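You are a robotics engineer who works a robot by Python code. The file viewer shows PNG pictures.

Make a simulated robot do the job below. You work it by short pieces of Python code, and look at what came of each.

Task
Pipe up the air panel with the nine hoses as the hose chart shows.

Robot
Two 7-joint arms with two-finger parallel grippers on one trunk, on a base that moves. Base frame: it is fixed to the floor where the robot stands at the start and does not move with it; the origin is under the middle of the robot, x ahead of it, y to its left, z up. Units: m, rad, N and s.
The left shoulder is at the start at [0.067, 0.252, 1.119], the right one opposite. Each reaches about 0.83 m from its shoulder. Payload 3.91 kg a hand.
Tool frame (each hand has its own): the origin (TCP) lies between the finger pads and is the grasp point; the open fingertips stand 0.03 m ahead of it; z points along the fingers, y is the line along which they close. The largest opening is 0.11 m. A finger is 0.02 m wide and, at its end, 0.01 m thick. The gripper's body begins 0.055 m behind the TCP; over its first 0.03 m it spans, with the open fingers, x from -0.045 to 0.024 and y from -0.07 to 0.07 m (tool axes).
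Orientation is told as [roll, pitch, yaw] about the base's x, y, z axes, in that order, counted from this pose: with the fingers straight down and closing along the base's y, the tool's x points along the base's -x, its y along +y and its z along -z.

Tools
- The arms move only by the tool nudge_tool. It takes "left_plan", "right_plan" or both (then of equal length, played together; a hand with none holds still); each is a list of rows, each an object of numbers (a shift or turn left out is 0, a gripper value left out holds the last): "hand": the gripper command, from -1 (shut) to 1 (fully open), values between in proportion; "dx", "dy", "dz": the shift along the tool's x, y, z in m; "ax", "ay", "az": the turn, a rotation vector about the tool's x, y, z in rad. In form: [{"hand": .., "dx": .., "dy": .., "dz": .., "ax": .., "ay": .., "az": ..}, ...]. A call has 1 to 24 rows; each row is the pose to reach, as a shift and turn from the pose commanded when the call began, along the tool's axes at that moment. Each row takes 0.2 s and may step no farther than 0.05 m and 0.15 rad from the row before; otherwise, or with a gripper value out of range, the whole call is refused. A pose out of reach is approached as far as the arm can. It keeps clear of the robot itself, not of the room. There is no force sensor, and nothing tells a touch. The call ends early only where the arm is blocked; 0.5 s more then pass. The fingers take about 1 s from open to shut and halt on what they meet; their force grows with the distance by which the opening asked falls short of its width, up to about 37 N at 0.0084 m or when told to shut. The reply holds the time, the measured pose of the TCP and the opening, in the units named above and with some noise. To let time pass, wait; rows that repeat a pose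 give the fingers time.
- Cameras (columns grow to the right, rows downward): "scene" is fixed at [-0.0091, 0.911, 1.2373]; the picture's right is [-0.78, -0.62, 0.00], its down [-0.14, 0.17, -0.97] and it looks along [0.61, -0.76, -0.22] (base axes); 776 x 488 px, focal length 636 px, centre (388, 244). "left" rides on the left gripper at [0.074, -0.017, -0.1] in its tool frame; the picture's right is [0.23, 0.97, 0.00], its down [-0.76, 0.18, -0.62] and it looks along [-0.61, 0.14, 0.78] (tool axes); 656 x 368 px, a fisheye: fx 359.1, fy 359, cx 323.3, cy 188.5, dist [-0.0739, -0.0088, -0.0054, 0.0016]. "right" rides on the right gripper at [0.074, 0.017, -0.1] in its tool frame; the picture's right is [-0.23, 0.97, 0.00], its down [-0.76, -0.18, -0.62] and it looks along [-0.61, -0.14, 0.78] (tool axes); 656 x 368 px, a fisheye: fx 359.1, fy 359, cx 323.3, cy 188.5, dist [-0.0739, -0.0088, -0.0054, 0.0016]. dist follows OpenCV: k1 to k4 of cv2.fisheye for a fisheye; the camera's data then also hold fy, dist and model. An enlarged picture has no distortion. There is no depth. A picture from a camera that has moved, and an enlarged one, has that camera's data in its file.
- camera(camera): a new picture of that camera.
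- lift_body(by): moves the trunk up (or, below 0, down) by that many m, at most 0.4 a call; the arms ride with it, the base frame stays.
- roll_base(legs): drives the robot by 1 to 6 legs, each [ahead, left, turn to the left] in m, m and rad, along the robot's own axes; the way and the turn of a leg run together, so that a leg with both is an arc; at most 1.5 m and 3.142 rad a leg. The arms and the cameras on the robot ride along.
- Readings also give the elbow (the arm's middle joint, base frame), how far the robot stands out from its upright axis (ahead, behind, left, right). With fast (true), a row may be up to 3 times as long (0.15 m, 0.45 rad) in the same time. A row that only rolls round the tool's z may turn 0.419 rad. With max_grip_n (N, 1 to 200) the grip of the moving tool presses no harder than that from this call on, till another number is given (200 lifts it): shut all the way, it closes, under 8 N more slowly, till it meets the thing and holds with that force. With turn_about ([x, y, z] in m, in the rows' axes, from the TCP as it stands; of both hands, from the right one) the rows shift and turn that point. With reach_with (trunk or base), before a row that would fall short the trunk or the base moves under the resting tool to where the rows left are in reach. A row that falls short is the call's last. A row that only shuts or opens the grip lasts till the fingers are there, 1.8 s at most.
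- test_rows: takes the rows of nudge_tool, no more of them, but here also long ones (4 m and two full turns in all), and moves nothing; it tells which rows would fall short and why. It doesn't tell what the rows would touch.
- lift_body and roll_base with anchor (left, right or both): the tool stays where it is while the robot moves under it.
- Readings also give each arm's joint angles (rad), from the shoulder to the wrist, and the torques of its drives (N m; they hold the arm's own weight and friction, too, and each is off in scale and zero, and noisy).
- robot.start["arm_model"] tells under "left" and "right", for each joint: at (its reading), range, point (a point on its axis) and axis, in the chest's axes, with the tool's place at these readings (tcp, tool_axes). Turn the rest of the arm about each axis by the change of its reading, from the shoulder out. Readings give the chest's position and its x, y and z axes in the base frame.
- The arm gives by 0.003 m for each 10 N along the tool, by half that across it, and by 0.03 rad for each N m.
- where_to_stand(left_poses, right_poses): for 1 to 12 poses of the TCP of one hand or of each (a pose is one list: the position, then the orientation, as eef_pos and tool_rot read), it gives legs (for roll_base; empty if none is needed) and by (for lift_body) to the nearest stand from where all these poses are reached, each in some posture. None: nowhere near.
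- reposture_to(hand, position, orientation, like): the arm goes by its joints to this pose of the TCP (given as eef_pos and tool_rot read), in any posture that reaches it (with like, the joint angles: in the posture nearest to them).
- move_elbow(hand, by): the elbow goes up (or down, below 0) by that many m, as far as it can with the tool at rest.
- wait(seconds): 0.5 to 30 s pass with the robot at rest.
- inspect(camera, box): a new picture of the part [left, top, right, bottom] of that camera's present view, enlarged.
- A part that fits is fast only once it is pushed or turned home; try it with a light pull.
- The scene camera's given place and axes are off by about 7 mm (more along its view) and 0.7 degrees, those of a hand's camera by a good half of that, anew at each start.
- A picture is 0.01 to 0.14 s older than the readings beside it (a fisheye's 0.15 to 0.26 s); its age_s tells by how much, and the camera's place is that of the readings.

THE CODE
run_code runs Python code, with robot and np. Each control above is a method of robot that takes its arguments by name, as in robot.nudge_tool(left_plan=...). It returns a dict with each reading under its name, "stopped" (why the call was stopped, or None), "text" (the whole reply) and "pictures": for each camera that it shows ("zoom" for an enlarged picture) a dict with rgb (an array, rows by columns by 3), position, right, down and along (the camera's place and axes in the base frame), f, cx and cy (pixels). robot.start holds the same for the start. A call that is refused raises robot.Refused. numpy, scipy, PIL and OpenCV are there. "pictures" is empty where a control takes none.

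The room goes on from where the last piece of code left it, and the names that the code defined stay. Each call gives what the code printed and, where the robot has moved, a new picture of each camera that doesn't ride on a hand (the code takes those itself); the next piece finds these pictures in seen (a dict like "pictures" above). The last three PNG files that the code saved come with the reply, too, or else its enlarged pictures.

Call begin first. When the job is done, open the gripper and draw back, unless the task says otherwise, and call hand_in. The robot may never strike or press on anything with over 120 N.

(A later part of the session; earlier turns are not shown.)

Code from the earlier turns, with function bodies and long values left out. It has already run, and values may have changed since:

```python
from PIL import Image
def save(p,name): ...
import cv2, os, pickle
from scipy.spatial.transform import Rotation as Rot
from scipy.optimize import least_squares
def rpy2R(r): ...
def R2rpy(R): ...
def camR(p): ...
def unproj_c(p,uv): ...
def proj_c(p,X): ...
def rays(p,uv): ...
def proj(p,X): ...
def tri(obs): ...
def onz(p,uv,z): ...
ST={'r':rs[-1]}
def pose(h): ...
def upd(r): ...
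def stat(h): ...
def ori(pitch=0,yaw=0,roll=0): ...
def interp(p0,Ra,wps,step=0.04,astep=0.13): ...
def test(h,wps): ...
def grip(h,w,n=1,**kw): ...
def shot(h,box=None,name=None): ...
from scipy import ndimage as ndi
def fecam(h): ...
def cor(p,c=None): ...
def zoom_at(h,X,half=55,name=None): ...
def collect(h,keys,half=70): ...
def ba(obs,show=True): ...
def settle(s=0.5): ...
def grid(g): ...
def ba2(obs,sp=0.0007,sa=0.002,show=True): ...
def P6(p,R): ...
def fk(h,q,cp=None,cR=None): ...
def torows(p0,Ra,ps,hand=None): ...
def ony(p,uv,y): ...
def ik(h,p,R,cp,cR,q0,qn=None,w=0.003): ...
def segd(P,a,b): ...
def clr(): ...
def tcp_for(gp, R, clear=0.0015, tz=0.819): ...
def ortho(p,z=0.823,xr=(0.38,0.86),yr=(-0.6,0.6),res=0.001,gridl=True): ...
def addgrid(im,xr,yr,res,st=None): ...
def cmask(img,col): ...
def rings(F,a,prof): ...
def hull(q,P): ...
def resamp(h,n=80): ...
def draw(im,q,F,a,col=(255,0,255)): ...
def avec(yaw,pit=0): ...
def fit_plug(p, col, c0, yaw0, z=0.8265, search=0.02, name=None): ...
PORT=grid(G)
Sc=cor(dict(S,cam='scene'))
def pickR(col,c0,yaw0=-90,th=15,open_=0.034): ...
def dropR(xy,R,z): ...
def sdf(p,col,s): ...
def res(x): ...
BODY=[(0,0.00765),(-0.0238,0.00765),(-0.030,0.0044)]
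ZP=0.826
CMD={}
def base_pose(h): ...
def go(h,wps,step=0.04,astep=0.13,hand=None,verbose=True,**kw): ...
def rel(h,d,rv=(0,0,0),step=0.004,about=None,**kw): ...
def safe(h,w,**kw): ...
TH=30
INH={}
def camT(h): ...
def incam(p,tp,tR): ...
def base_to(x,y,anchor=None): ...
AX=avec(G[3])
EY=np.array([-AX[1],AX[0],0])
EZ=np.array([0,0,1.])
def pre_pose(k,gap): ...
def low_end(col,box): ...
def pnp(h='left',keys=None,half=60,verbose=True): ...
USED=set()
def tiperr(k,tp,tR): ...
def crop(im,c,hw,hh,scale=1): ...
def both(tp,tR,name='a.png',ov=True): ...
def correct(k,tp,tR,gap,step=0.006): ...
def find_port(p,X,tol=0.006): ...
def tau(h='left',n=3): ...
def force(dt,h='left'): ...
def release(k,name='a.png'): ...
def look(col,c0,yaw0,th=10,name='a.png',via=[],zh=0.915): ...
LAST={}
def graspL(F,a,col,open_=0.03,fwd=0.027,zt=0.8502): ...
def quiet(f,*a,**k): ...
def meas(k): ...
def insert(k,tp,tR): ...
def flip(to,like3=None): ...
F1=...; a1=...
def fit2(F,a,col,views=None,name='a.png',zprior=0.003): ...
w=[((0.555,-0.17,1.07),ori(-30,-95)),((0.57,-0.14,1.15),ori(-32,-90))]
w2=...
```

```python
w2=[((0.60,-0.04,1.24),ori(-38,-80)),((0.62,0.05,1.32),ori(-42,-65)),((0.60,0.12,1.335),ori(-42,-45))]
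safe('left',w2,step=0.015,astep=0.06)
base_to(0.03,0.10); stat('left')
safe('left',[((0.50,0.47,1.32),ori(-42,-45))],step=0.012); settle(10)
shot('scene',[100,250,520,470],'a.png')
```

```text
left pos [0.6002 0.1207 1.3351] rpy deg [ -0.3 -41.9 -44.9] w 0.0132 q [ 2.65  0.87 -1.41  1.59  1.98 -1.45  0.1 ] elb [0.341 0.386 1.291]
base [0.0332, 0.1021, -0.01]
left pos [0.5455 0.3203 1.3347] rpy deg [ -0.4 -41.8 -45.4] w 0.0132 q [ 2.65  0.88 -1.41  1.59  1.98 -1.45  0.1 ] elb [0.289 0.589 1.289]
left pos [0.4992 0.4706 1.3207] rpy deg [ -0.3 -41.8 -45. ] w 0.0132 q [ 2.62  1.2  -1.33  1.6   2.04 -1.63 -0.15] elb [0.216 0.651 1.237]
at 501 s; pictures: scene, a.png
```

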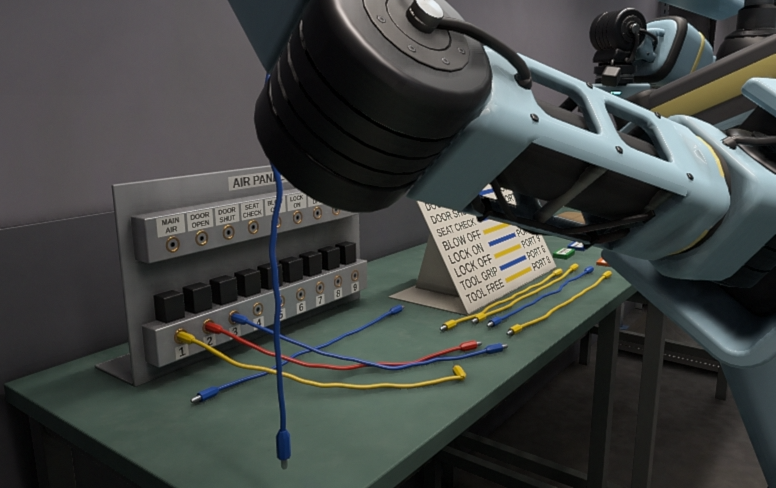

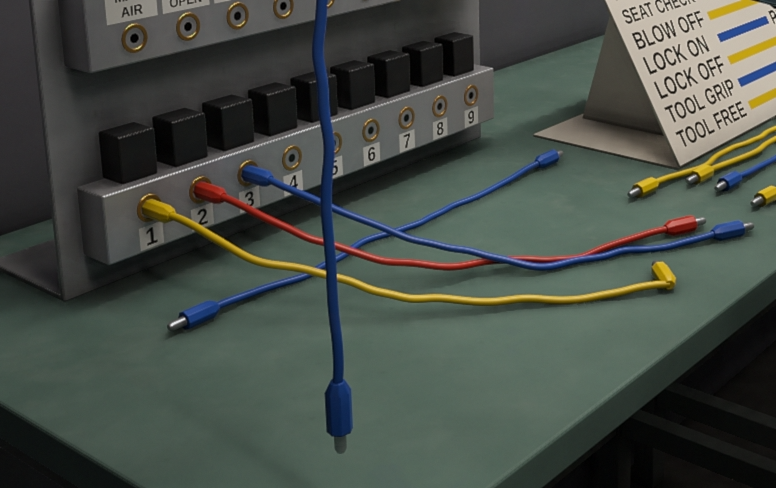

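```python
print(onz(Sc,(284,469),0.862))
T,Rp=pre_pose('L4',0.05)
w=[((0.495,0.485,1.285),ori(-42,-45))]
w2=[((0.535,0.435,1.255),ori(-40,-48)),((0.575,0.375,1.17),ori(-36,-48)),((0.61,0.31,1.05),ori(-33,-40)),((0.66,0.27,0.95),ori(-30,-18)),(T,Rp)]
print(test('left',w+w2))
if safe('left',w,step=0.006):
    settle(1); safe('left',w2,step=0.015,astep=0.06); settle()
    base_to(0.07,0.0,'left'); settle()
    tp,tR=pnp(); e,an=tiperr('L4',tp,tR); z,zs=both(tp,tR)
```

```text
[[0.4491 0.5234 0.862 ]]
every row is in reach
left pos [0.4946 0.485  1.2858] rpy deg [  0.5 -41.9 -45.3] w 0.0132 q [ 2.56  1.29 -1.33  1.7   2.03 -1.57 -0.19] elb [0.195 0.664 1.216]
left pos [0.7088 0.2603 0.9146] rpy deg [ -0.1 -30.2   1.7] w 0.0136 q [ 2.04  0.48 -1.81  1.4   1.15 -1.07  1.12] elb [0.406 0.479 1.146]
base [0.0706, 0.0006, 0.002]
pnp ['L5', 'L6', 'L7', 'L8'] corr mm [ 0.4 -0.2 -0.1] mrad [ 0.6  0.  -0.7] rms mrad 0.04
tip rel port mm (along,left,up) [-48.91   1.01  -0.01] dir deg (left,up) [-0.06  0.19]
at 516 s; pictures: scene, a.png
```

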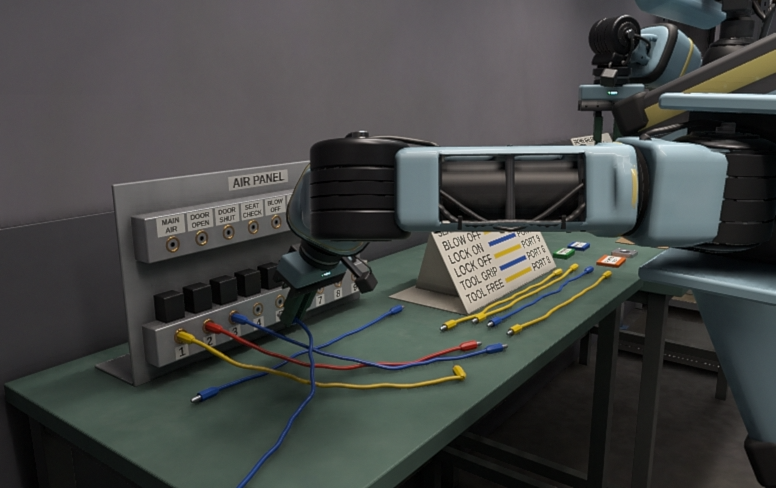

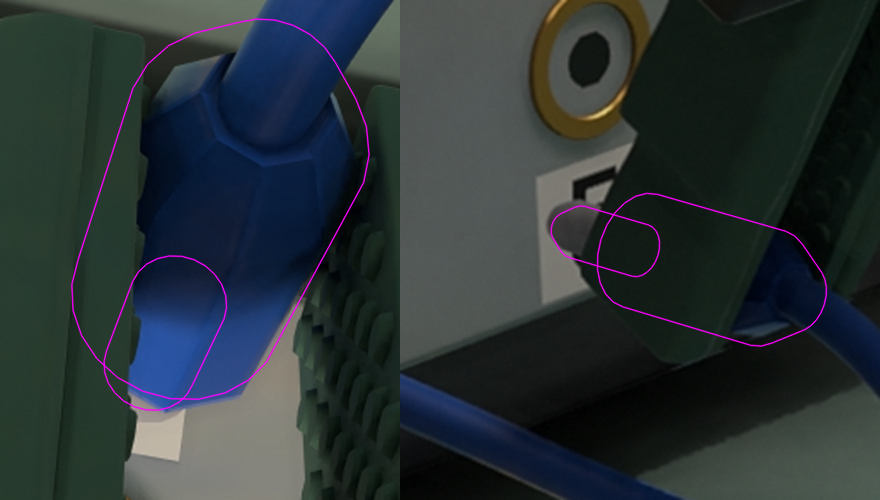

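```python
def adj(f=0,l=0,u=0): INH['F']=INH['F']+ori(-TH).T@np.array([f,l,u])*0.001
adj(0.8,0,0.7)
ok=insert('L4',tp,tR); print(ok)
if ok: release('L4','b.png'); os.remove('a.png')
```

```text
pnp ['L5', 'L6', 'L7', 'L8'] corr mm [-0.4 -0.1 -0.1] mrad [ 1.4  0.2 -1.4] rms mrad 0.15
tip rel port mm (along,left,up) [-6.58  0.    0.35] dir deg (left,up) [-0.09  0.14]
push 3.0/2N 5.1/4N 8.3/5N 9.5/9N 10.0/10N 13.3/9N 14.1/9N 14.4/13N 14.5/16N 14.5/21N lat [-0.3 -0.4] [21.1  0.3 -0.6]
pull 14.5/1N 14.5/-2N 14.2/-5N
True
at 545 s; pictures: scene, b.png
```

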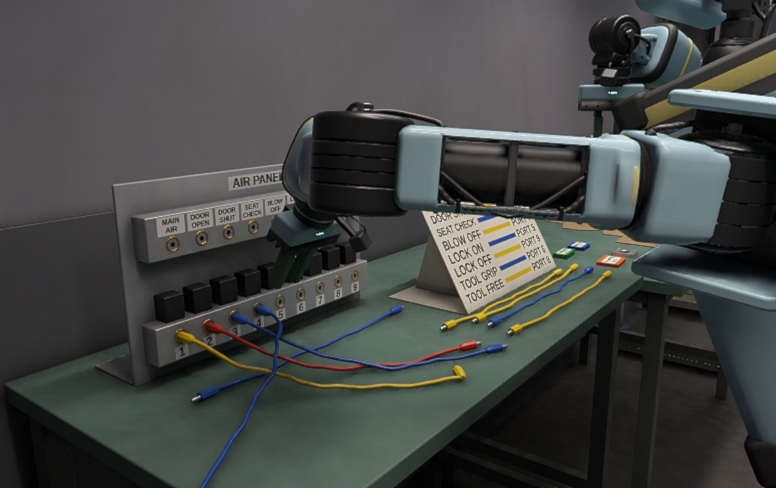

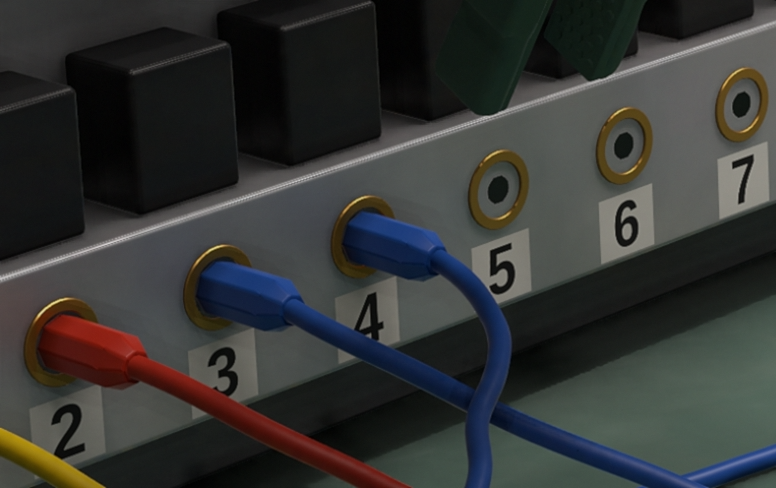

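```python
go('left',[((0.64,0.2,1.03),ori(-20,-20))],verbose=False)
base_to(0.13,-0.14)
F,a=look('b',(0.722,0.0),-90,via=[((0.68,0.04,1.0),ori(-12,-80))]); stat('left')
F2,a2=fit2(F,a,'b',name='b.png')
```

```text
base [0.1244, -0.1381, 0.0]
plug centre [ 0.7288 -0.0136] yaw -89.0 rms mm 0.21
left pos [ 0.7213 -0.0006  0.9155] rpy deg [ -0.2 -10.2 -89.8] w 0.0281 q [ 2.    0.49 -1.68  1.34  1.7  -1.32 -0.74] elb [0.499 0.242 1.138]
3D centre [ 0.7289 -0.0139  0.8256] yaw -88.5 pitch 0.1 off 1.9 rms 0.27
at 552 s; pictures: scene, a.png, b.png
```

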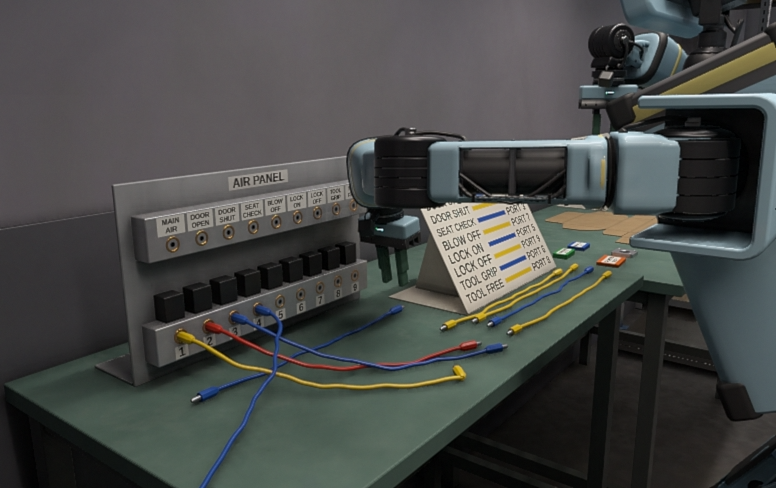

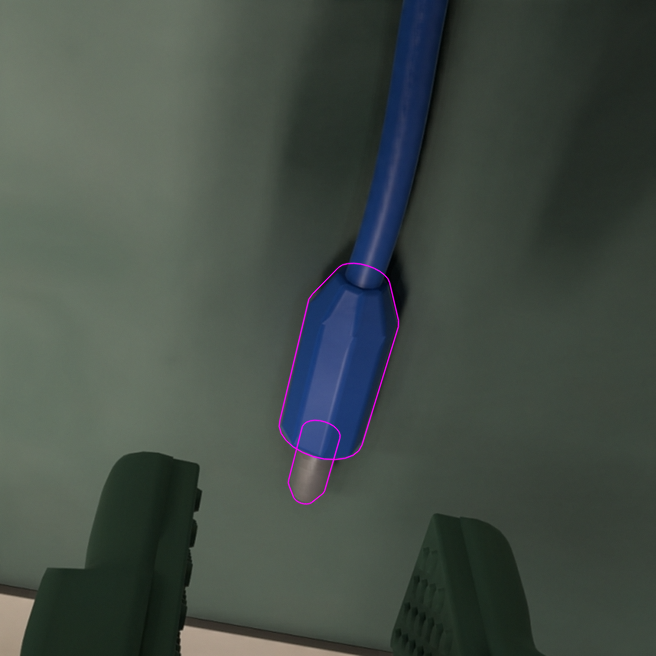

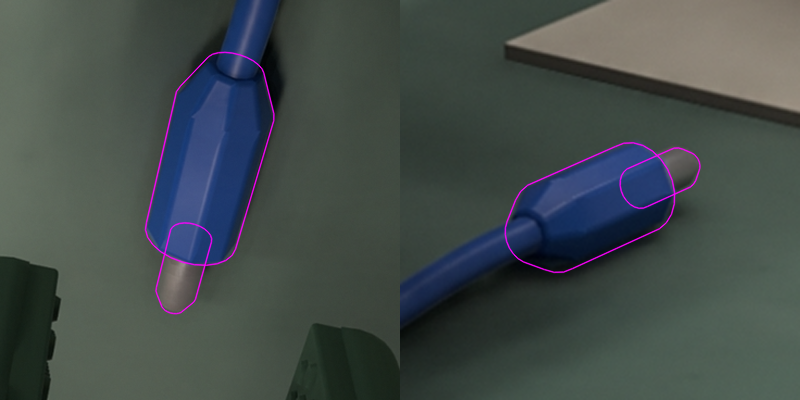

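```python
if graspL(F,a,'b'):
    p,R=CMD['left']; adj(0.4,0,0.3)
    w=[(p+[-0.005,0,0.025],R),((0.68,0.0,0.90),ori(-30,-105)),((0.61,-0.025,0.95),ori(-30,-112)),((0.57,-0.09,1.02),ori(-30,-105)),((0.565,-0.14,1.10),ori(-30,-100)),((0.59,-0.12,1.18),ori(-33,-95))]
    safe('left',w,step=0.012,astep=0.07); settle()
    shot('scene',[100,250,520,470],'a.png')
```

```text
width 0.0133
left pos [0.728  0.0012 0.8514] rpy deg [ -0.1 -30.1 -89. ] w 0.0133 q [ 1.76  0.57 -1.54  1.26  1.84 -1.08 -1.  ] elb [0.476 0.269 1.072]
left pos [ 0.59   -0.1209  1.1805] rpy deg [  0.2 -32.8 -95.1] w 0.0132 q [ 2.31  0.5  -1.35  1.69  2.08 -1.36 -0.38] elb [0.485 0.249 1.236]
at 565 s; pictures: scene, a.png
```

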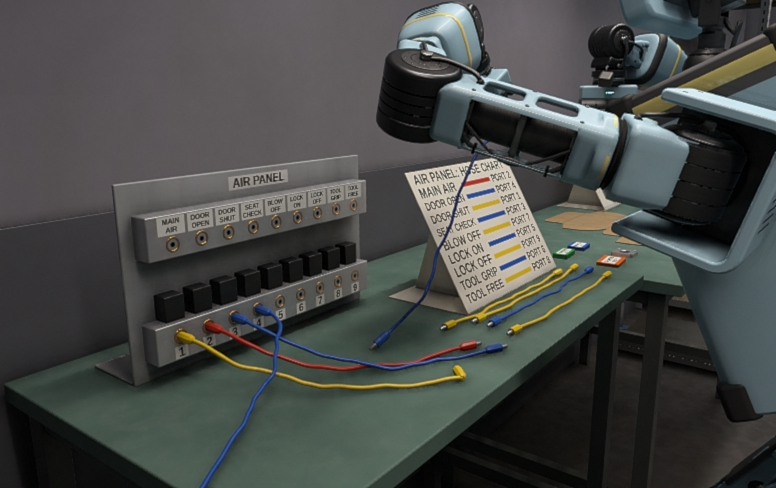

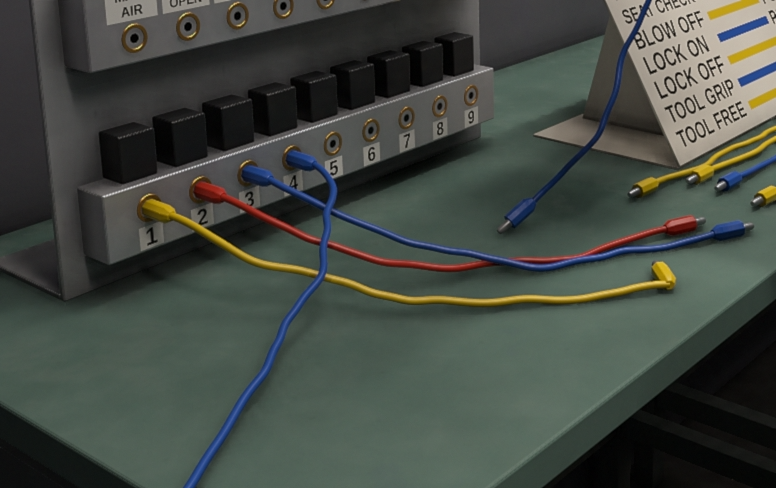

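```python
w2=[((0.62,-0.04,1.26),ori(-38,-80)),((0.635,0.05,1.325),ori(-42,-65)),((0.62,0.12,1.335),ori(-42,-45))]
if safe('left',w2,step=0.015,astep=0.06):
    base_to(0.03,0.05)
    if safe('left',[((0.495,0.42,1.32),ori(-42,-45))],step=0.012):
        settle(10); T,Rp=pre_pose('L5',0.05); dy=np.array([0,-0.055,0])
        w=[(np.array((0.492,0.485,1.285))+dy,ori(-42,-45))]
        w2=[(np.array(p)+dy,R) for p,R in [((0.533,0.435,1.255),ori(-40,-48)),((0.575,0.375,1.17),ori(-36,-48)),((0.61,0.31,1.05),ori(-33,-40)),((0.66,0.275,0.95),ori(-30,-18))]]+[(T,Rp)]
        if safe('left',w,step=0.006):
            settle(1); safe('left',w2,step=0.015,astep=0.06); settle()
            base_to(0.08,-0.04,'left'); settle()
            tp,tR=pnp(); e,an=tiperr('L5',tp,tR); z,zs=both(tp,tR)
```

```text
left pos [0.6213 0.1201 1.3352] rpy deg [ -0.1 -42.1 -45.2] w 0.0132 q [ 2.58  0.96 -1.28  1.64  1.97 -1.53  0.08] elb [0.368 0.371 1.27 ]
base [0.0351, 0.0496, -0.002]
left pos [0.4961 0.4207 1.3203] rpy deg [ -0.1 -42.1 -44.7] w 0.0132 q [ 2.54  1.2  -1.24  1.62  2.02 -1.65 -0.14] elb [0.216 0.598 1.234]
left pos [0.4922 0.4297 1.2851] rpy deg [  0.1 -42.  -44.8] w 0.0132 q [ 2.47  1.29 -1.24  1.71  2.02 -1.59 -0.16] elb [0.197 0.615 1.212]
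left pos [0.7083 0.2106 0.9145] rpy deg [ -0.1 -30.    1.5] w 0.0132 q [ 1.96  0.48 -1.7   1.39  1.09 -1.12  1.08] elb [0.403 0.429 1.129]
base [0.0815, -0.0408, -0.002]
pnp ['L6', 'L7', 'L8', 'L9'] corr mm [-0.1 -0.5 -0.4] mrad [0.5 0.4 0.4] rms mrad 0.13
tip rel port mm (along,left,up) [-49.78  -0.17   0.17] dir deg (left,up) [-0.15  0.05]
at 600 s; pictures: scene, a.png
```

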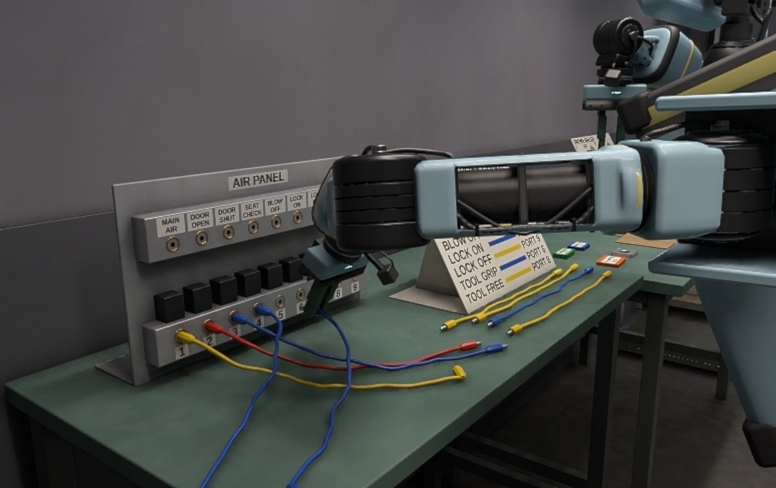

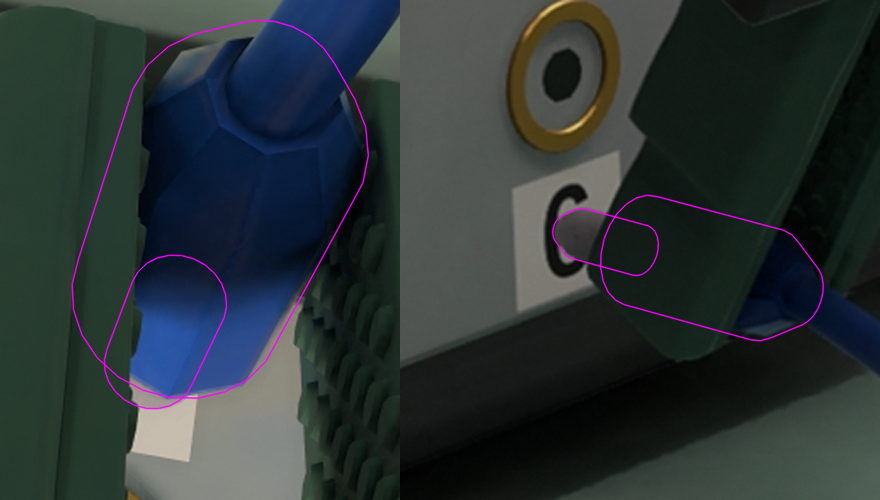

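```python
RING=dict(h=0.001,r=0.0112)
def find_ring(p,X,tol=0.004,dbg=False):
    q=cor(p); Xr=X-AX*RING['h']; uv=proj(q,Xr)[0]; s=q['f']/((X-q['position'])@q['along'])
    img=ndi.gaussian_filter(np.asarray(p['rgb']).astype(np.float32),(0.7,0.7,0)); H,W=img.shape[:2]
    if not(0.012*s<uv[0]<W-0.012*s and 0.012*s<uv[1]<H-0.012*s): return None
    t=np.arange(-0.018,0.01801,0.0001); A,B=np.meshgrid(t,t)
    pu=(proj(q,Xr+A.ravel()[:,None]*EY+B.ravel()[:,None]*EZ)-.5).astype(np.float32)
    c=cv2.remap(img,pu[:,0].reshape(A.shape),pu[:,1].reshape(A.shape),cv2.INTER_LINEAR,borderMode=cv2.BORDER_REPLICATE)
    R_,G_,B_=c[...,0],c[...,1],c[...,2]; ch=(R_-B_)/(R_+B_+10); gr=(G_+2)/(R_+2)
    br=np.clip((ch-0.1)/0.35,0,1)*((gr>0.55)); grey=(np.abs(ch)<0.16)&(c.mean(2)>45)
    k=np.arange(-132,133); r=np.hypot(*np.meshgrid(k,k)); R0_=RING['r']*1e4
    m1=(r>R0_-22)&(r<R0_-3); m2=(r>R0_+3)&(r<R0_+18)
    sc=cv2.filter2D(br.astype(np.float32),-1,(m1/m1.sum()-m2/m2.sum()).astype(np.float32)); sc[np.hypot(A,B)>tol]=-9
    iy,ix=np.unravel_index(np.argmax(sc),sc.shape)
    if sc[iy,ix]<0.25: return None
    cx,cy=float(ix),float(iy); th=np.linspace(0,2*np.pi,90,endpoint=False); rs=np.arange(R0_-16,R0_+16,0.5)
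    for it in range(2):
        co=[cy+np.sin(th)[:,None]*rs,cx+np.cos(th)[:,None]*rs]
        pr_=ndi.map_coordinates(ch,co,order=1); ins=ndi.map_coordinates(br,co,order=1)[:,:10].mean(1); out=ndi.map_coordinates(grey.astype(float),co,order=1)[:,-10:].mean(1)
        re=rs[ndi.gaussian_filter1d(pr_,3,axis=1,order=1).argmin(1)]; ok=(ins>0.6)&(out>0.8)
        if ok.mean()<0.45: return None
        M=np.c_[np.cos(th),np.sin(th),np.ones(90)]; so=least_squares(lambda x:np.r_[(M@x-re)[ok],(x[2]-R0_)*2],[0,0,R0_],loss='soft_l1',f_scale=1)
        cx+=so.x[0]; cy+=so.x[1]
    d=np.array([cx,cy])*0.0001-0.018
    if dbg: print('  r %.1f cover %.2f res %.1f'%(so.x[2],ok.mean(),np.percentile(np.abs(so.fun),80)),end=' ')
    if np.percentile(np.abs(so.fun),80)>3.5: return None
    return proj(q,Xr+d[0]*EY+d[1]*EZ)[0]
def onface(q,uv,X):
    d=rays(q,uv)[0]; P=q['position']+d*((X-q['position'])@AX/(d@AX)); return np.array([(P-X)@EY,(P-X)@EZ])*1000
for k in ['L1','L2','L3','L4','L6','L7','L8','L9']:
    z=zoom_at('left',PORT[k],60); uv=find_ring(z,PORT[k],dbg=True); q=incam(z,tp,tR); d=PORT[k]-q['position']
    print(k,None if uv is None else onface(q,uv,PORT[k]-AX*RING['h']).round(2),'view slope',(d@EY/(d@AX)).round(2),(d[2]/(d@AX)).round(2))
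ok=insert('L5',tp,tR); print(ok)
if ok: release('L5','b.png'); os.remove('a.png')
```

```text
r 113.4 cover 0.61 res 2.8 L1 [-0.67  0.16] view slope 1.04 -0.35
  r 114.0 cover 0.49 res 0.9 L2 [-0.62  0.25] view slope 0.8 -0.35
  r 114.4 cover 0.72 res 1.0 L3 [-0.44  0.33] view slope 0.56 -0.35
L4 None view slope 0.32 -0.35
  r 114.3 cover 1.00 res 2.3 L6 [0.12 0.15] view slope -0.15 -0.35
  r 114.3 cover 1.00 res 2.7 L7 [0.26 0.15] view slope -0.39 -0.35
  r 113.8 cover 1.00 res 3.2 L8 [0.46 0.14] view slope -0.63 -0.35
  r 114.0 cover 1.00 res 3.1 L9 [0.63 0.17] view slope -0.87 -0.35
pnp ['L6', 'L7', 'L8', 'L9'] corr mm [-0.1  0.6  0.5] mrad [ 0.7 -0.2  1.3] rms mrad 0.14
tip rel port mm (along,left,up) [-6.67 -0.04  0.14] dir deg (left,up) [-0.11  0.06]
push 2.8/0N 5.2/3N 8.6/4N 9.7/7N 10.4/9N 12.9/8N 14.8/8N 14.8/11N 14.9/16N 15.1/19N lat [-0.3 -0.6] [19.  -1.  -1.3]
pull 15.0/2N 15.0/-0N 15.1/-5N
True
at 630 s; pictures: scene, b.png
```

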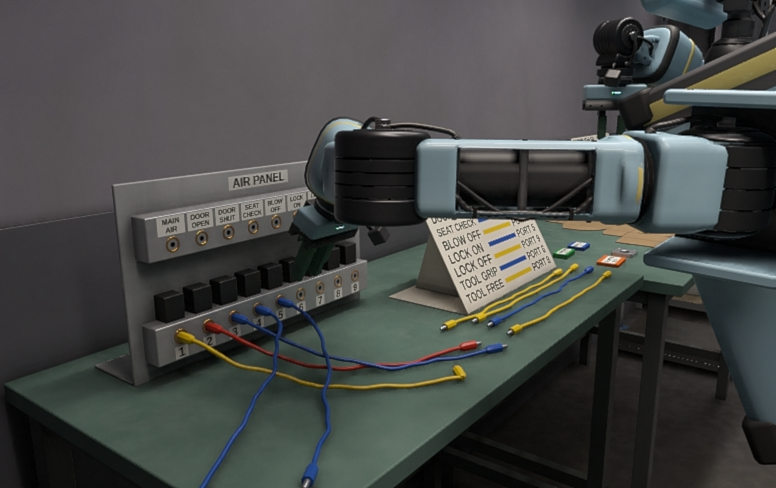

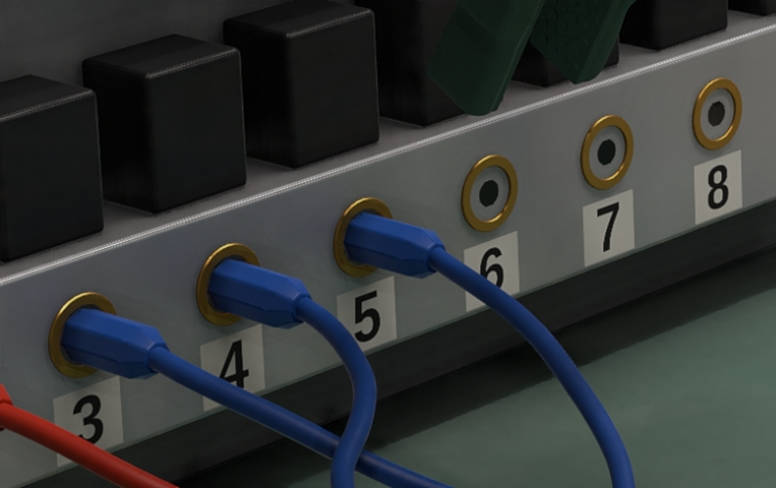

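```python
RING.update(h=0.0003,r=0.0114)
def pnp(h='left',keys=None,half=60,verbose=True):
    cam=cor(fecam(h)); obs=[]; got=[]; cand=[]
    for k,X in PORT.items():
        uv=proj(cam,X)[0]
        if 25<uv[0]<630 and 15<uv[1]<205+0.1*uv[0] and not(250<uv[0]<405 and uv[1]>110): cand.append((np.linalg.norm(X-cam['position']),k))
    cand=[k for _,k in sorted(cand)[:7]]
    for k in cand:
        if k in got: continue
        z=zoom_at(h,PORT[k],half)
        for kk in cand:
            if kk in got: continue
            if kk in USED: uv=find_ring(z,PORT[kk]); X=PORT[kk]-AX*RING['h']; sg=0.0008
            else: uv=find_port(z,PORT[kk],0.005); X=PORT[kk]; sg=0.0003
            if uv is not None: obs.append((z,X,uv,sg)); got.append(kk)
    q=cor(obs[0][0]) if obs else cor(shot(h)); cp,cR_=camT(h)
    R1=camR(q)@cR_.T; p1=q['position']-R1@cp; p2,R2=pose(h)
    p0=(p1+p2)/2; Ra=Rot.from_matrix([R1,R2]).mean().as_matrix()
    def f(x):
        tp=p0+x[:3]; tR=Rot.from_rotvec(x[3:]).as_matrix()@Ra; res=[]
        for z,X,uv,sg in obs: res+=list((proj(incam(z,tp,tR),X)[0]-uv)/z['f']/sg)
        return np.r_[res,x[:3]/0.001,x[3:]/0.003]
    s=least_squares(f,np.zeros(6),x_scale=0.001,loss='soft_l1',f_scale=2); x=s.x; LAST['npnp']=len(obs)
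    if verbose or len(obs)<2: print('pnp',got,'corr mm',(x[:3]*1000).round(1),'mrad',(x[3:]*1000).round(1),'rms sigma %.2f'%(np.sqrt(np.mean(s.fun[:-6]**2)) if obs else -1))
    return p0+x[:3],Rot.from_rotvec(x[3:]).as_matrix()@Ra
go('left',[((0.60,0.22,1.08),ori(-20,20))],verbose=False); flip(False)
base_to(0.10,-0.18)
F,a=look('y',(0.588,0.015),90,via=[((0.585,0.03,1.02),ori(-12,80))]); stat('left')
pl=shot('left',name='l.png')
```

```text
left pos [0.5995 0.2171 1.0795] rpy deg [ -0.1 -20.1  19.5] w 0.0283 q [ 2.27  0.88 -1.52  1.94 -1.69  1.68 -1.76] elb [0.371 0.45  1.203]
base [0.0998, -0.1819, 0.002]
no plug found
plug centre [ 0.6008 -0.0104] yaw 87.9 rms mm 0.19
left pos [0.5867 0.0141 0.9158] rpy deg [  0. -10.  90.] w 0.0283 q [ 2.06  0.65 -1.72  1.84 -1.65  1.6  -0.39] elb [0.446 0.252 1.142]
at 643 s; pictures: scene, a.png, l.png
```

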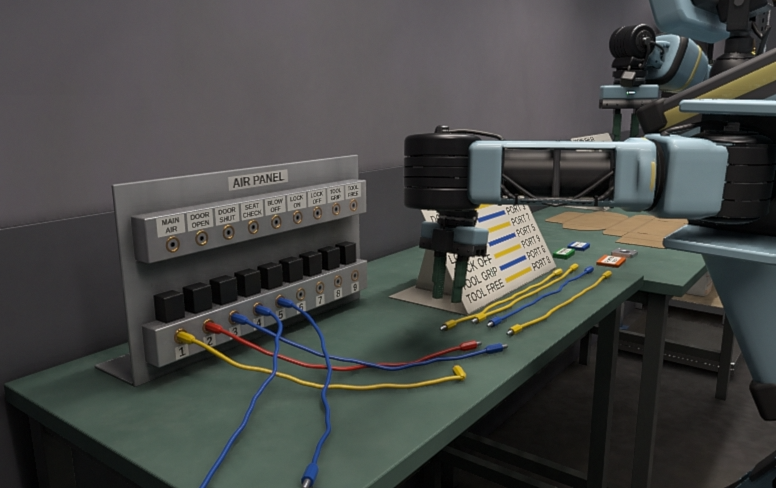

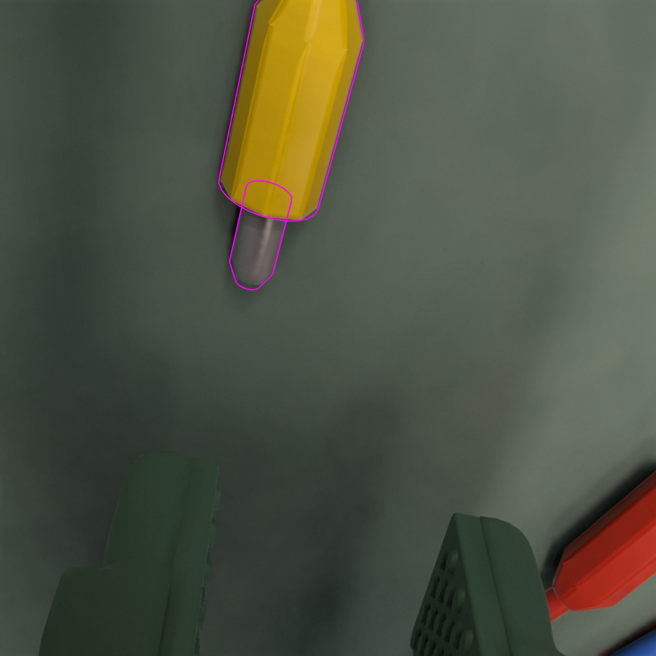

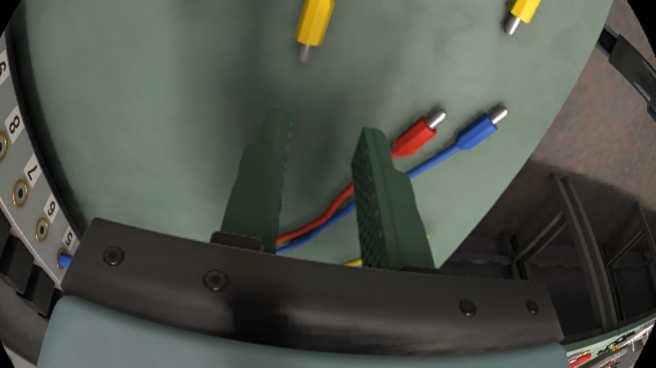

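```python
def prepull(F,a,path,th=5,open_=0.028):
    yaw=np.degrees(np.arctan2(a[1],a[0])); R=ori(-th,yaw); T=tcp_for(F-a*0.013,R,0.002)
    if abs(ST['r']['left_gripper_width']-open_)>0.0035: grip('left',open_)
    if not safe('left',[(T+[0,0,0.025],R)],step=0.025,verbose=False): return False
    if not go('left',[(T,R)],step=0.009,verbose=False): return False
    print('w',grip('left',0,max_grip_n=20))
    w=[(T+[0,0,0.015],R)]+[((x,y,T[2]+0.015),ori(-th,yw)) for x,y,yw in path]
    if not safe('left',w,step=0.015,astep=0.08,verbose=False): return False
    p,R=w[-1]; go('left',[((p[0],p[1],T[2]+0.001),R)],step=0.008,verbose=False); grip('left',0.03)
    go('left',[((p[0],p[1],0.90),R)],step=0.025,verbose=False); return True
prepull(F,a,[(0.603,0.04,85),(0.625,0.095,68)])
F,a=look('y',(0.625,0.097),68)
```

```text
w 0.0135
plug centre [0.6254 0.0975] yaw 73.9 rms mm 0.13
at 652 s; pictures: scene, a.png
```

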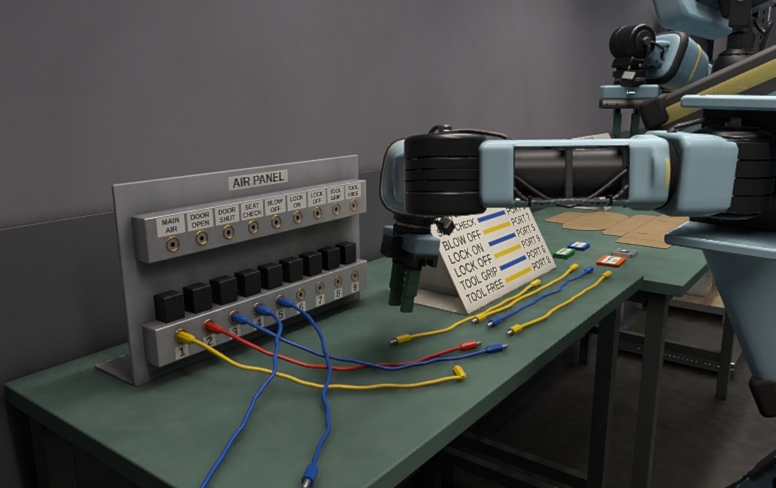

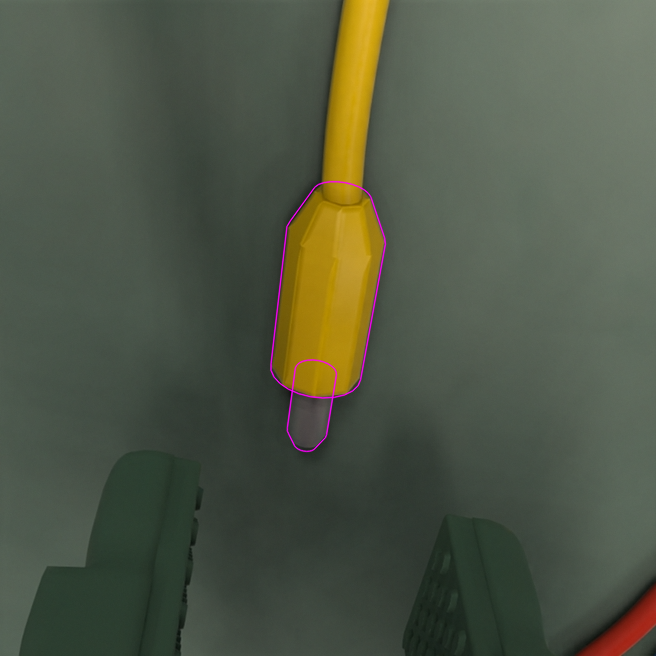

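```python
if graspL(F,a,'y'):
    p,R=CMD['left']; adj(0.4,0,0.3); T,Rp=pre_pose('L9',0.04)
    w=[(p+[0,0,0.035],R),((0.655,0.10,0.91),ori(-30,45)),((0.69,0.06,0.915),ori(-30,10)),(T,Rp)]
    print(test('left',w+[pre_pose('L9',-0.024)]))
    if safe('left',w,step=0.015,astep=0.07):
        settle(); tp,tR=pnp(); e,an=tiperr('L9',tp,tR); z,zs=both(tp,tR)
```

```text
width 0.013
left pos [0.6222 0.0814 0.8531] rpy deg [  0.  -29.9  74. ] w 0.013 q [ 1.97  0.61 -1.89  1.72 -2.01  1.64 -0.67] elb [0.446 0.239 1.119]
every row is in reach
left pos [0.7239 0.0122 0.9116] rpy deg [ -0.3 -29.8   1.5] w 0.013 q [ 2.11  0.62 -1.89  1.66 -2.03  1.07 -1.91] elb [0.444 0.245 1.155]
pnp ['L7', 'L6', 'L5', 'L4'] corr mm [ 0.4 -0.4  0.1] mrad [ 0.6 -0.2 -0.2] rms sigma 0.24
tip rel port mm (along,left,up) [-40.61   0.08  -1.6 ] dir deg (left,up) [-0.26 -0.14]
at 661 s; pictures: scene, a.png
```

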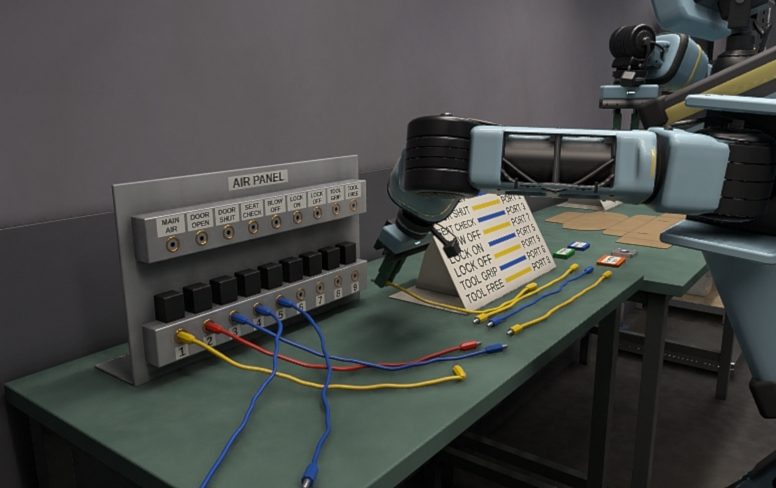

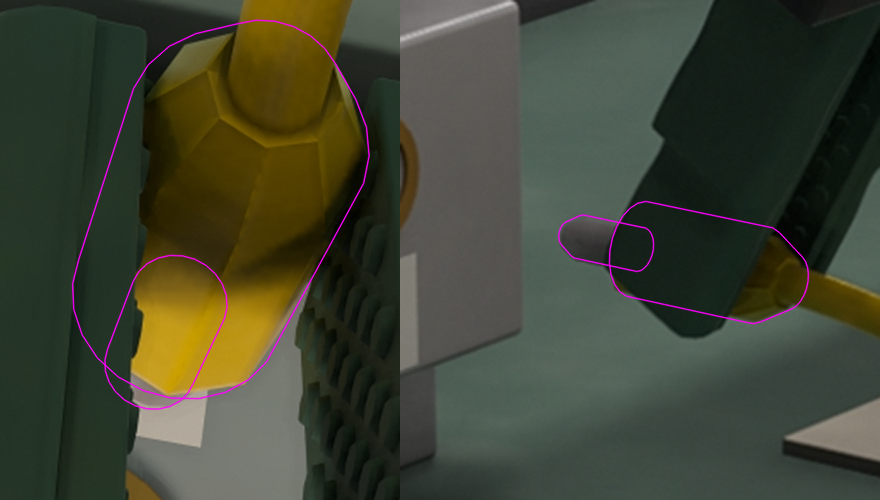

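```python
adj(0,0,-0.3)
ok=insert('L9',tp,tR); print(ok)
if ok: release('L9','b.png'); os.remove('a.png')
```

```text
pnp ['L7', 'L6', 'L5', 'L4'] corr mm [ 0.  -0.6 -0.1] mrad [-0.2  0.   1.1] rms sigma 0.24
tip rel port mm (along,left,up) [-5.2   0.3  -0.26] dir deg (left,up) [-0.16 -0.19]
push 2.4/-0N 5.5/2N 9.0/3N 10.1/6N 10.7/8N 11.4/10N 14.8/8N 15.6/10N 15.8/12N 15.5/16N 15.7/20N lat [-0.2 -0.9] [20.2 -1.2 -0.1]
pull 15.8/2N 15.7/0N 15.6/-2N 15.8/-4N
True
at 691 s; pictures: scene, b.png
```

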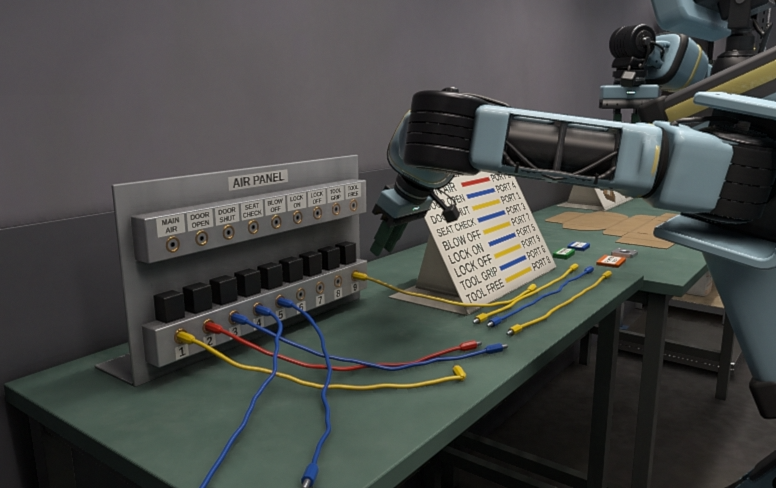

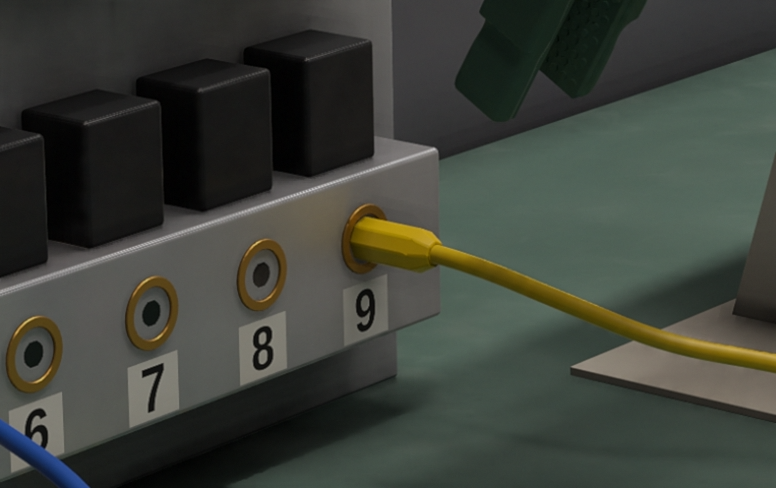

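```python
go('left',[((0.62,0.05,1.02),ori(-25,30))],verbose=False)
base_to(0.08,-0.22)
F,a=look('b',(0.543,-0.075),90,via=[((0.545,-0.04,1.0),ori(-12,80))]); stat('left')
pl=shot('left',name='l.png')
```

```text
base [0.0797, -0.2156, -0.002]
plug centre [ 0.5445 -0.0769] yaw 90.3 rms mm 0.16
left pos [ 0.5431 -0.0763  0.9159] rpy deg [  0.1 -10.2  90.2] w 0.0283 q [ 2.14  0.52 -1.8   1.87 -1.58  1.54 -0.23] elb [0.444 0.178 1.161]
at 697 s; pictures: scene, a.png, l.png
```

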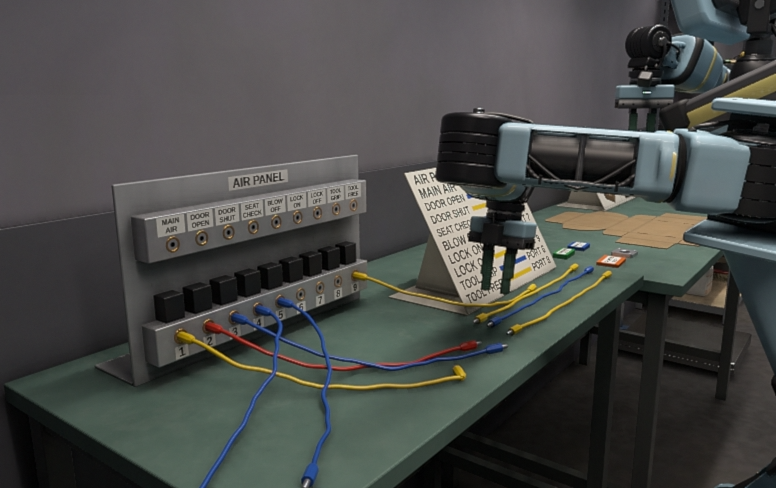

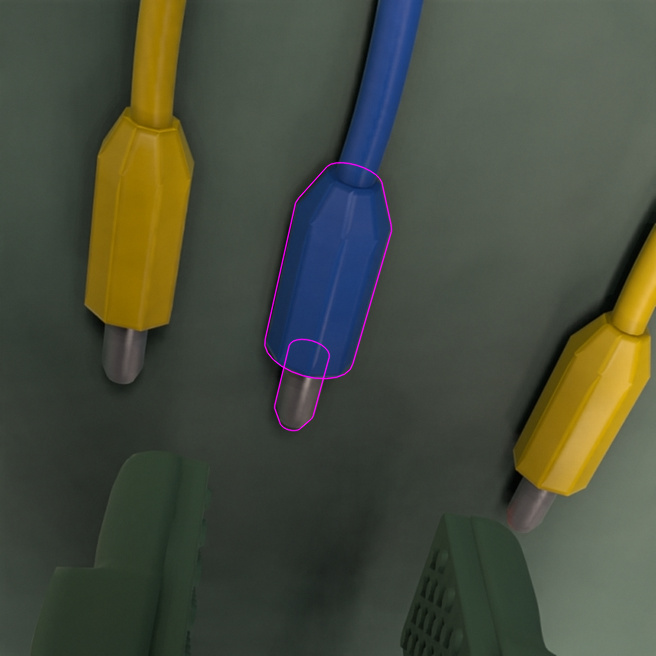

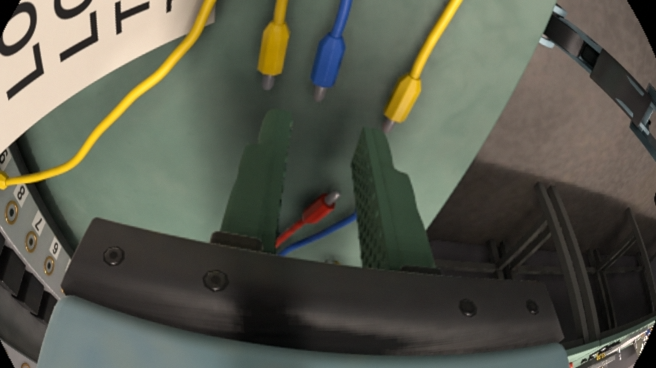

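```python
if graspL(F,a,'b',open_=0.022):
    p,R=CMD['left']; adj(0.2,0,0.2); T,Rp=pre_pose('L6',0.04)
    w=[(p+[0,0,0.035],R),((0.555,0.0,0.90),ori(-30,78)),((0.60,0.09,0.91),ori(-30,55)),((0.66,0.15,0.92),ori(-30,25)),(T,Rp)]
    print(test('left',w+[pre_pose('L6',-0.024)]))
    if safe('left',w,step=0.018,astep=0.07):
        base_to(0.09,-0.08,'left')
        settle(); tp,tR=pnp(); e,an=tiperr('L6',tp,tR); z,zs=both(tp,tR)
```

```text
width 0.0133
left pos [ 0.5444 -0.091   0.8518] rpy deg [  0.1 -30.1  90.4] w 0.0133 q [ 2.05  0.25 -1.96  1.66 -1.66  1.7  -0.14] elb [0.472 0.094 1.132]
every row is in reach
left pos [0.7209 0.1613 0.9134] rpy deg [ -0.3 -30.1   1.7] w 0.0133 q [ 2.24  0.93 -2.08  1.53 -1.8   0.82 -2.37] elb [0.36  0.284 1.169]
base [0.0892, -0.0816, 0.004]
pnp ['L7', 'L8', 'L4', 'L9', 'L3', 'L2'] corr mm [-0.4 -0.3  0.3] mrad [-0.  -0.2 -0. ] rms sigma 0.27
tip rel port mm (along,left,up) [-38.09  -2.33  -1.27] dir deg (left,up) [-0.06  0.18]
at 711 s; pictures: scene, a.png
```

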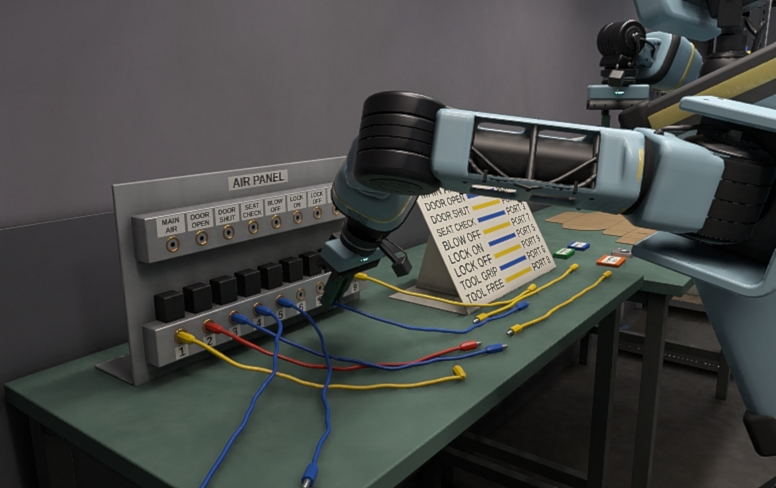

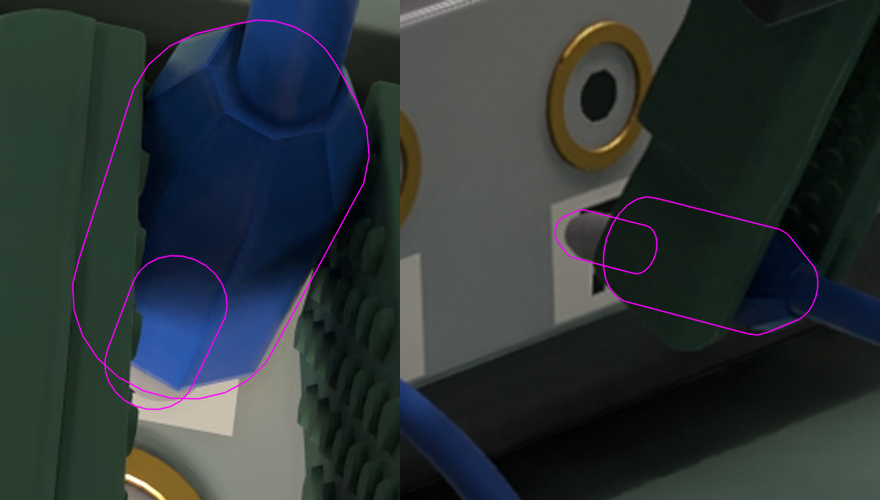

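```python
adj(-2.1,0,-0.4)
ok=insert('L6',tp,tR); print(ok)
z,zs=both(*pnp(verbose=False),'b.png',ov=False)
```

```text
pnp ['L7', 'L8', 'L4', 'L9', 'L3', 'L2'] corr mm [ 0.1 -0.4  0.2] mrad [-0.  -0.1 -0.2] rms sigma 0.37
tip rel port mm (along,left,up) [-5.5   0.22  0.45] dir deg (left,up) [-0.09  0.2 ]
push 1.5/1N 4.5/3N 7.9/5N 8.7/7N 9.5/9N 10.3/11N 13.6/9N 14.3/12N 14.3/14N 14.3/19N lat [-0.4 -0.7] [18.7 -0.9 -0.9]
pull 14.3/3N 14.3/1N 14.3/-4N
True
at 736 s; pictures: scene, a.png, b.png
```

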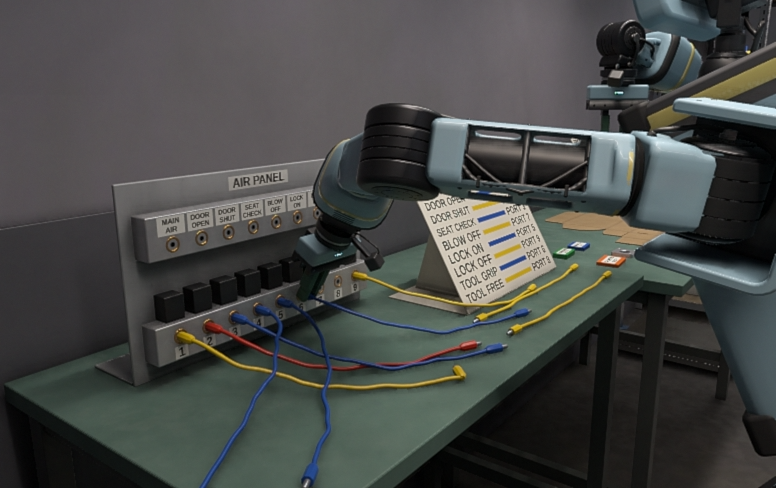

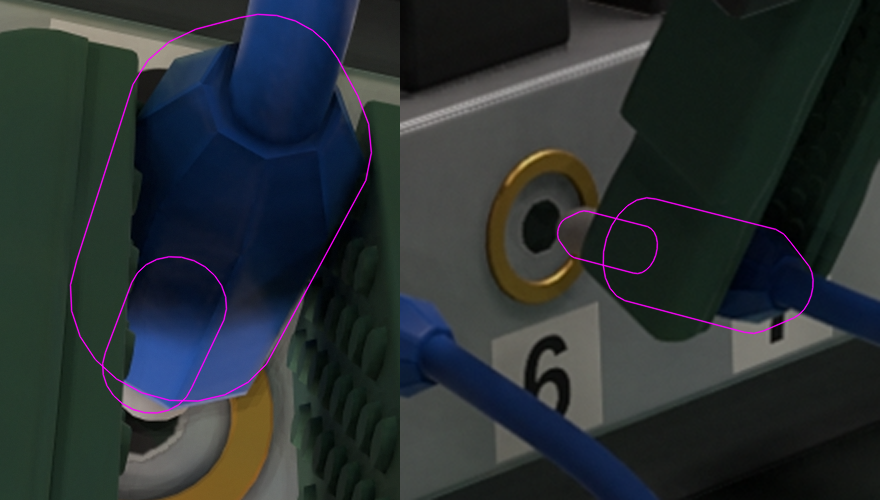

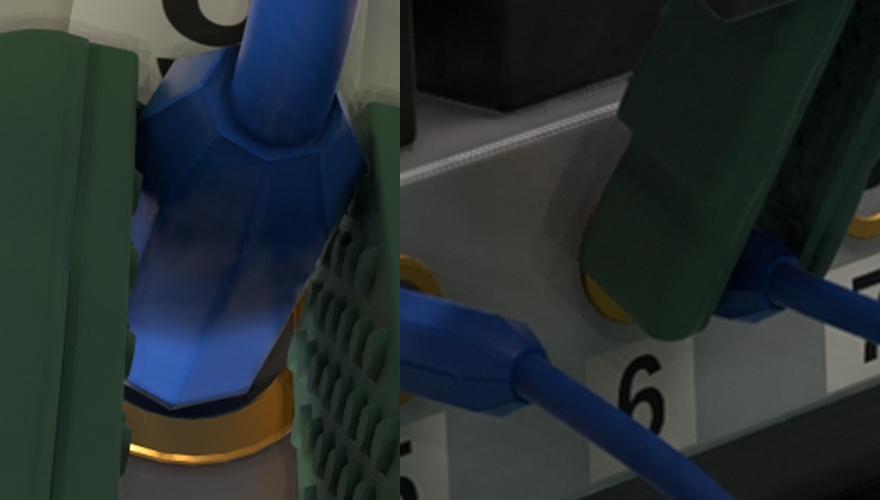

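```python
release('L6','b.png')
go('left',[((0.62,0.10,1.02),ori(-25,30))],verbose=False)
base_to(0.08,-0.22)
F,a=look('y',(0.574,-0.08),88,via=[((0.565,-0.05,1.0),ori(-10,80))],th=8); stat('left')
pl=shot('left',name='l.png')
```

```text
base [0.078, -0.2209, -0.005]
plug centre [ 0.5738 -0.0786] yaw 90.3 rms mm 0.28
left pos [ 0.5743 -0.0813  0.9136] rpy deg [ 0.1 -8.  87.9] w 0.0285 q [ 2.31  0.47 -2.    1.77 -1.44  1.35 -0.37] elb [0.446 0.157 1.203]
at 746 s; pictures: scene, b.png, a.png, l.png
```

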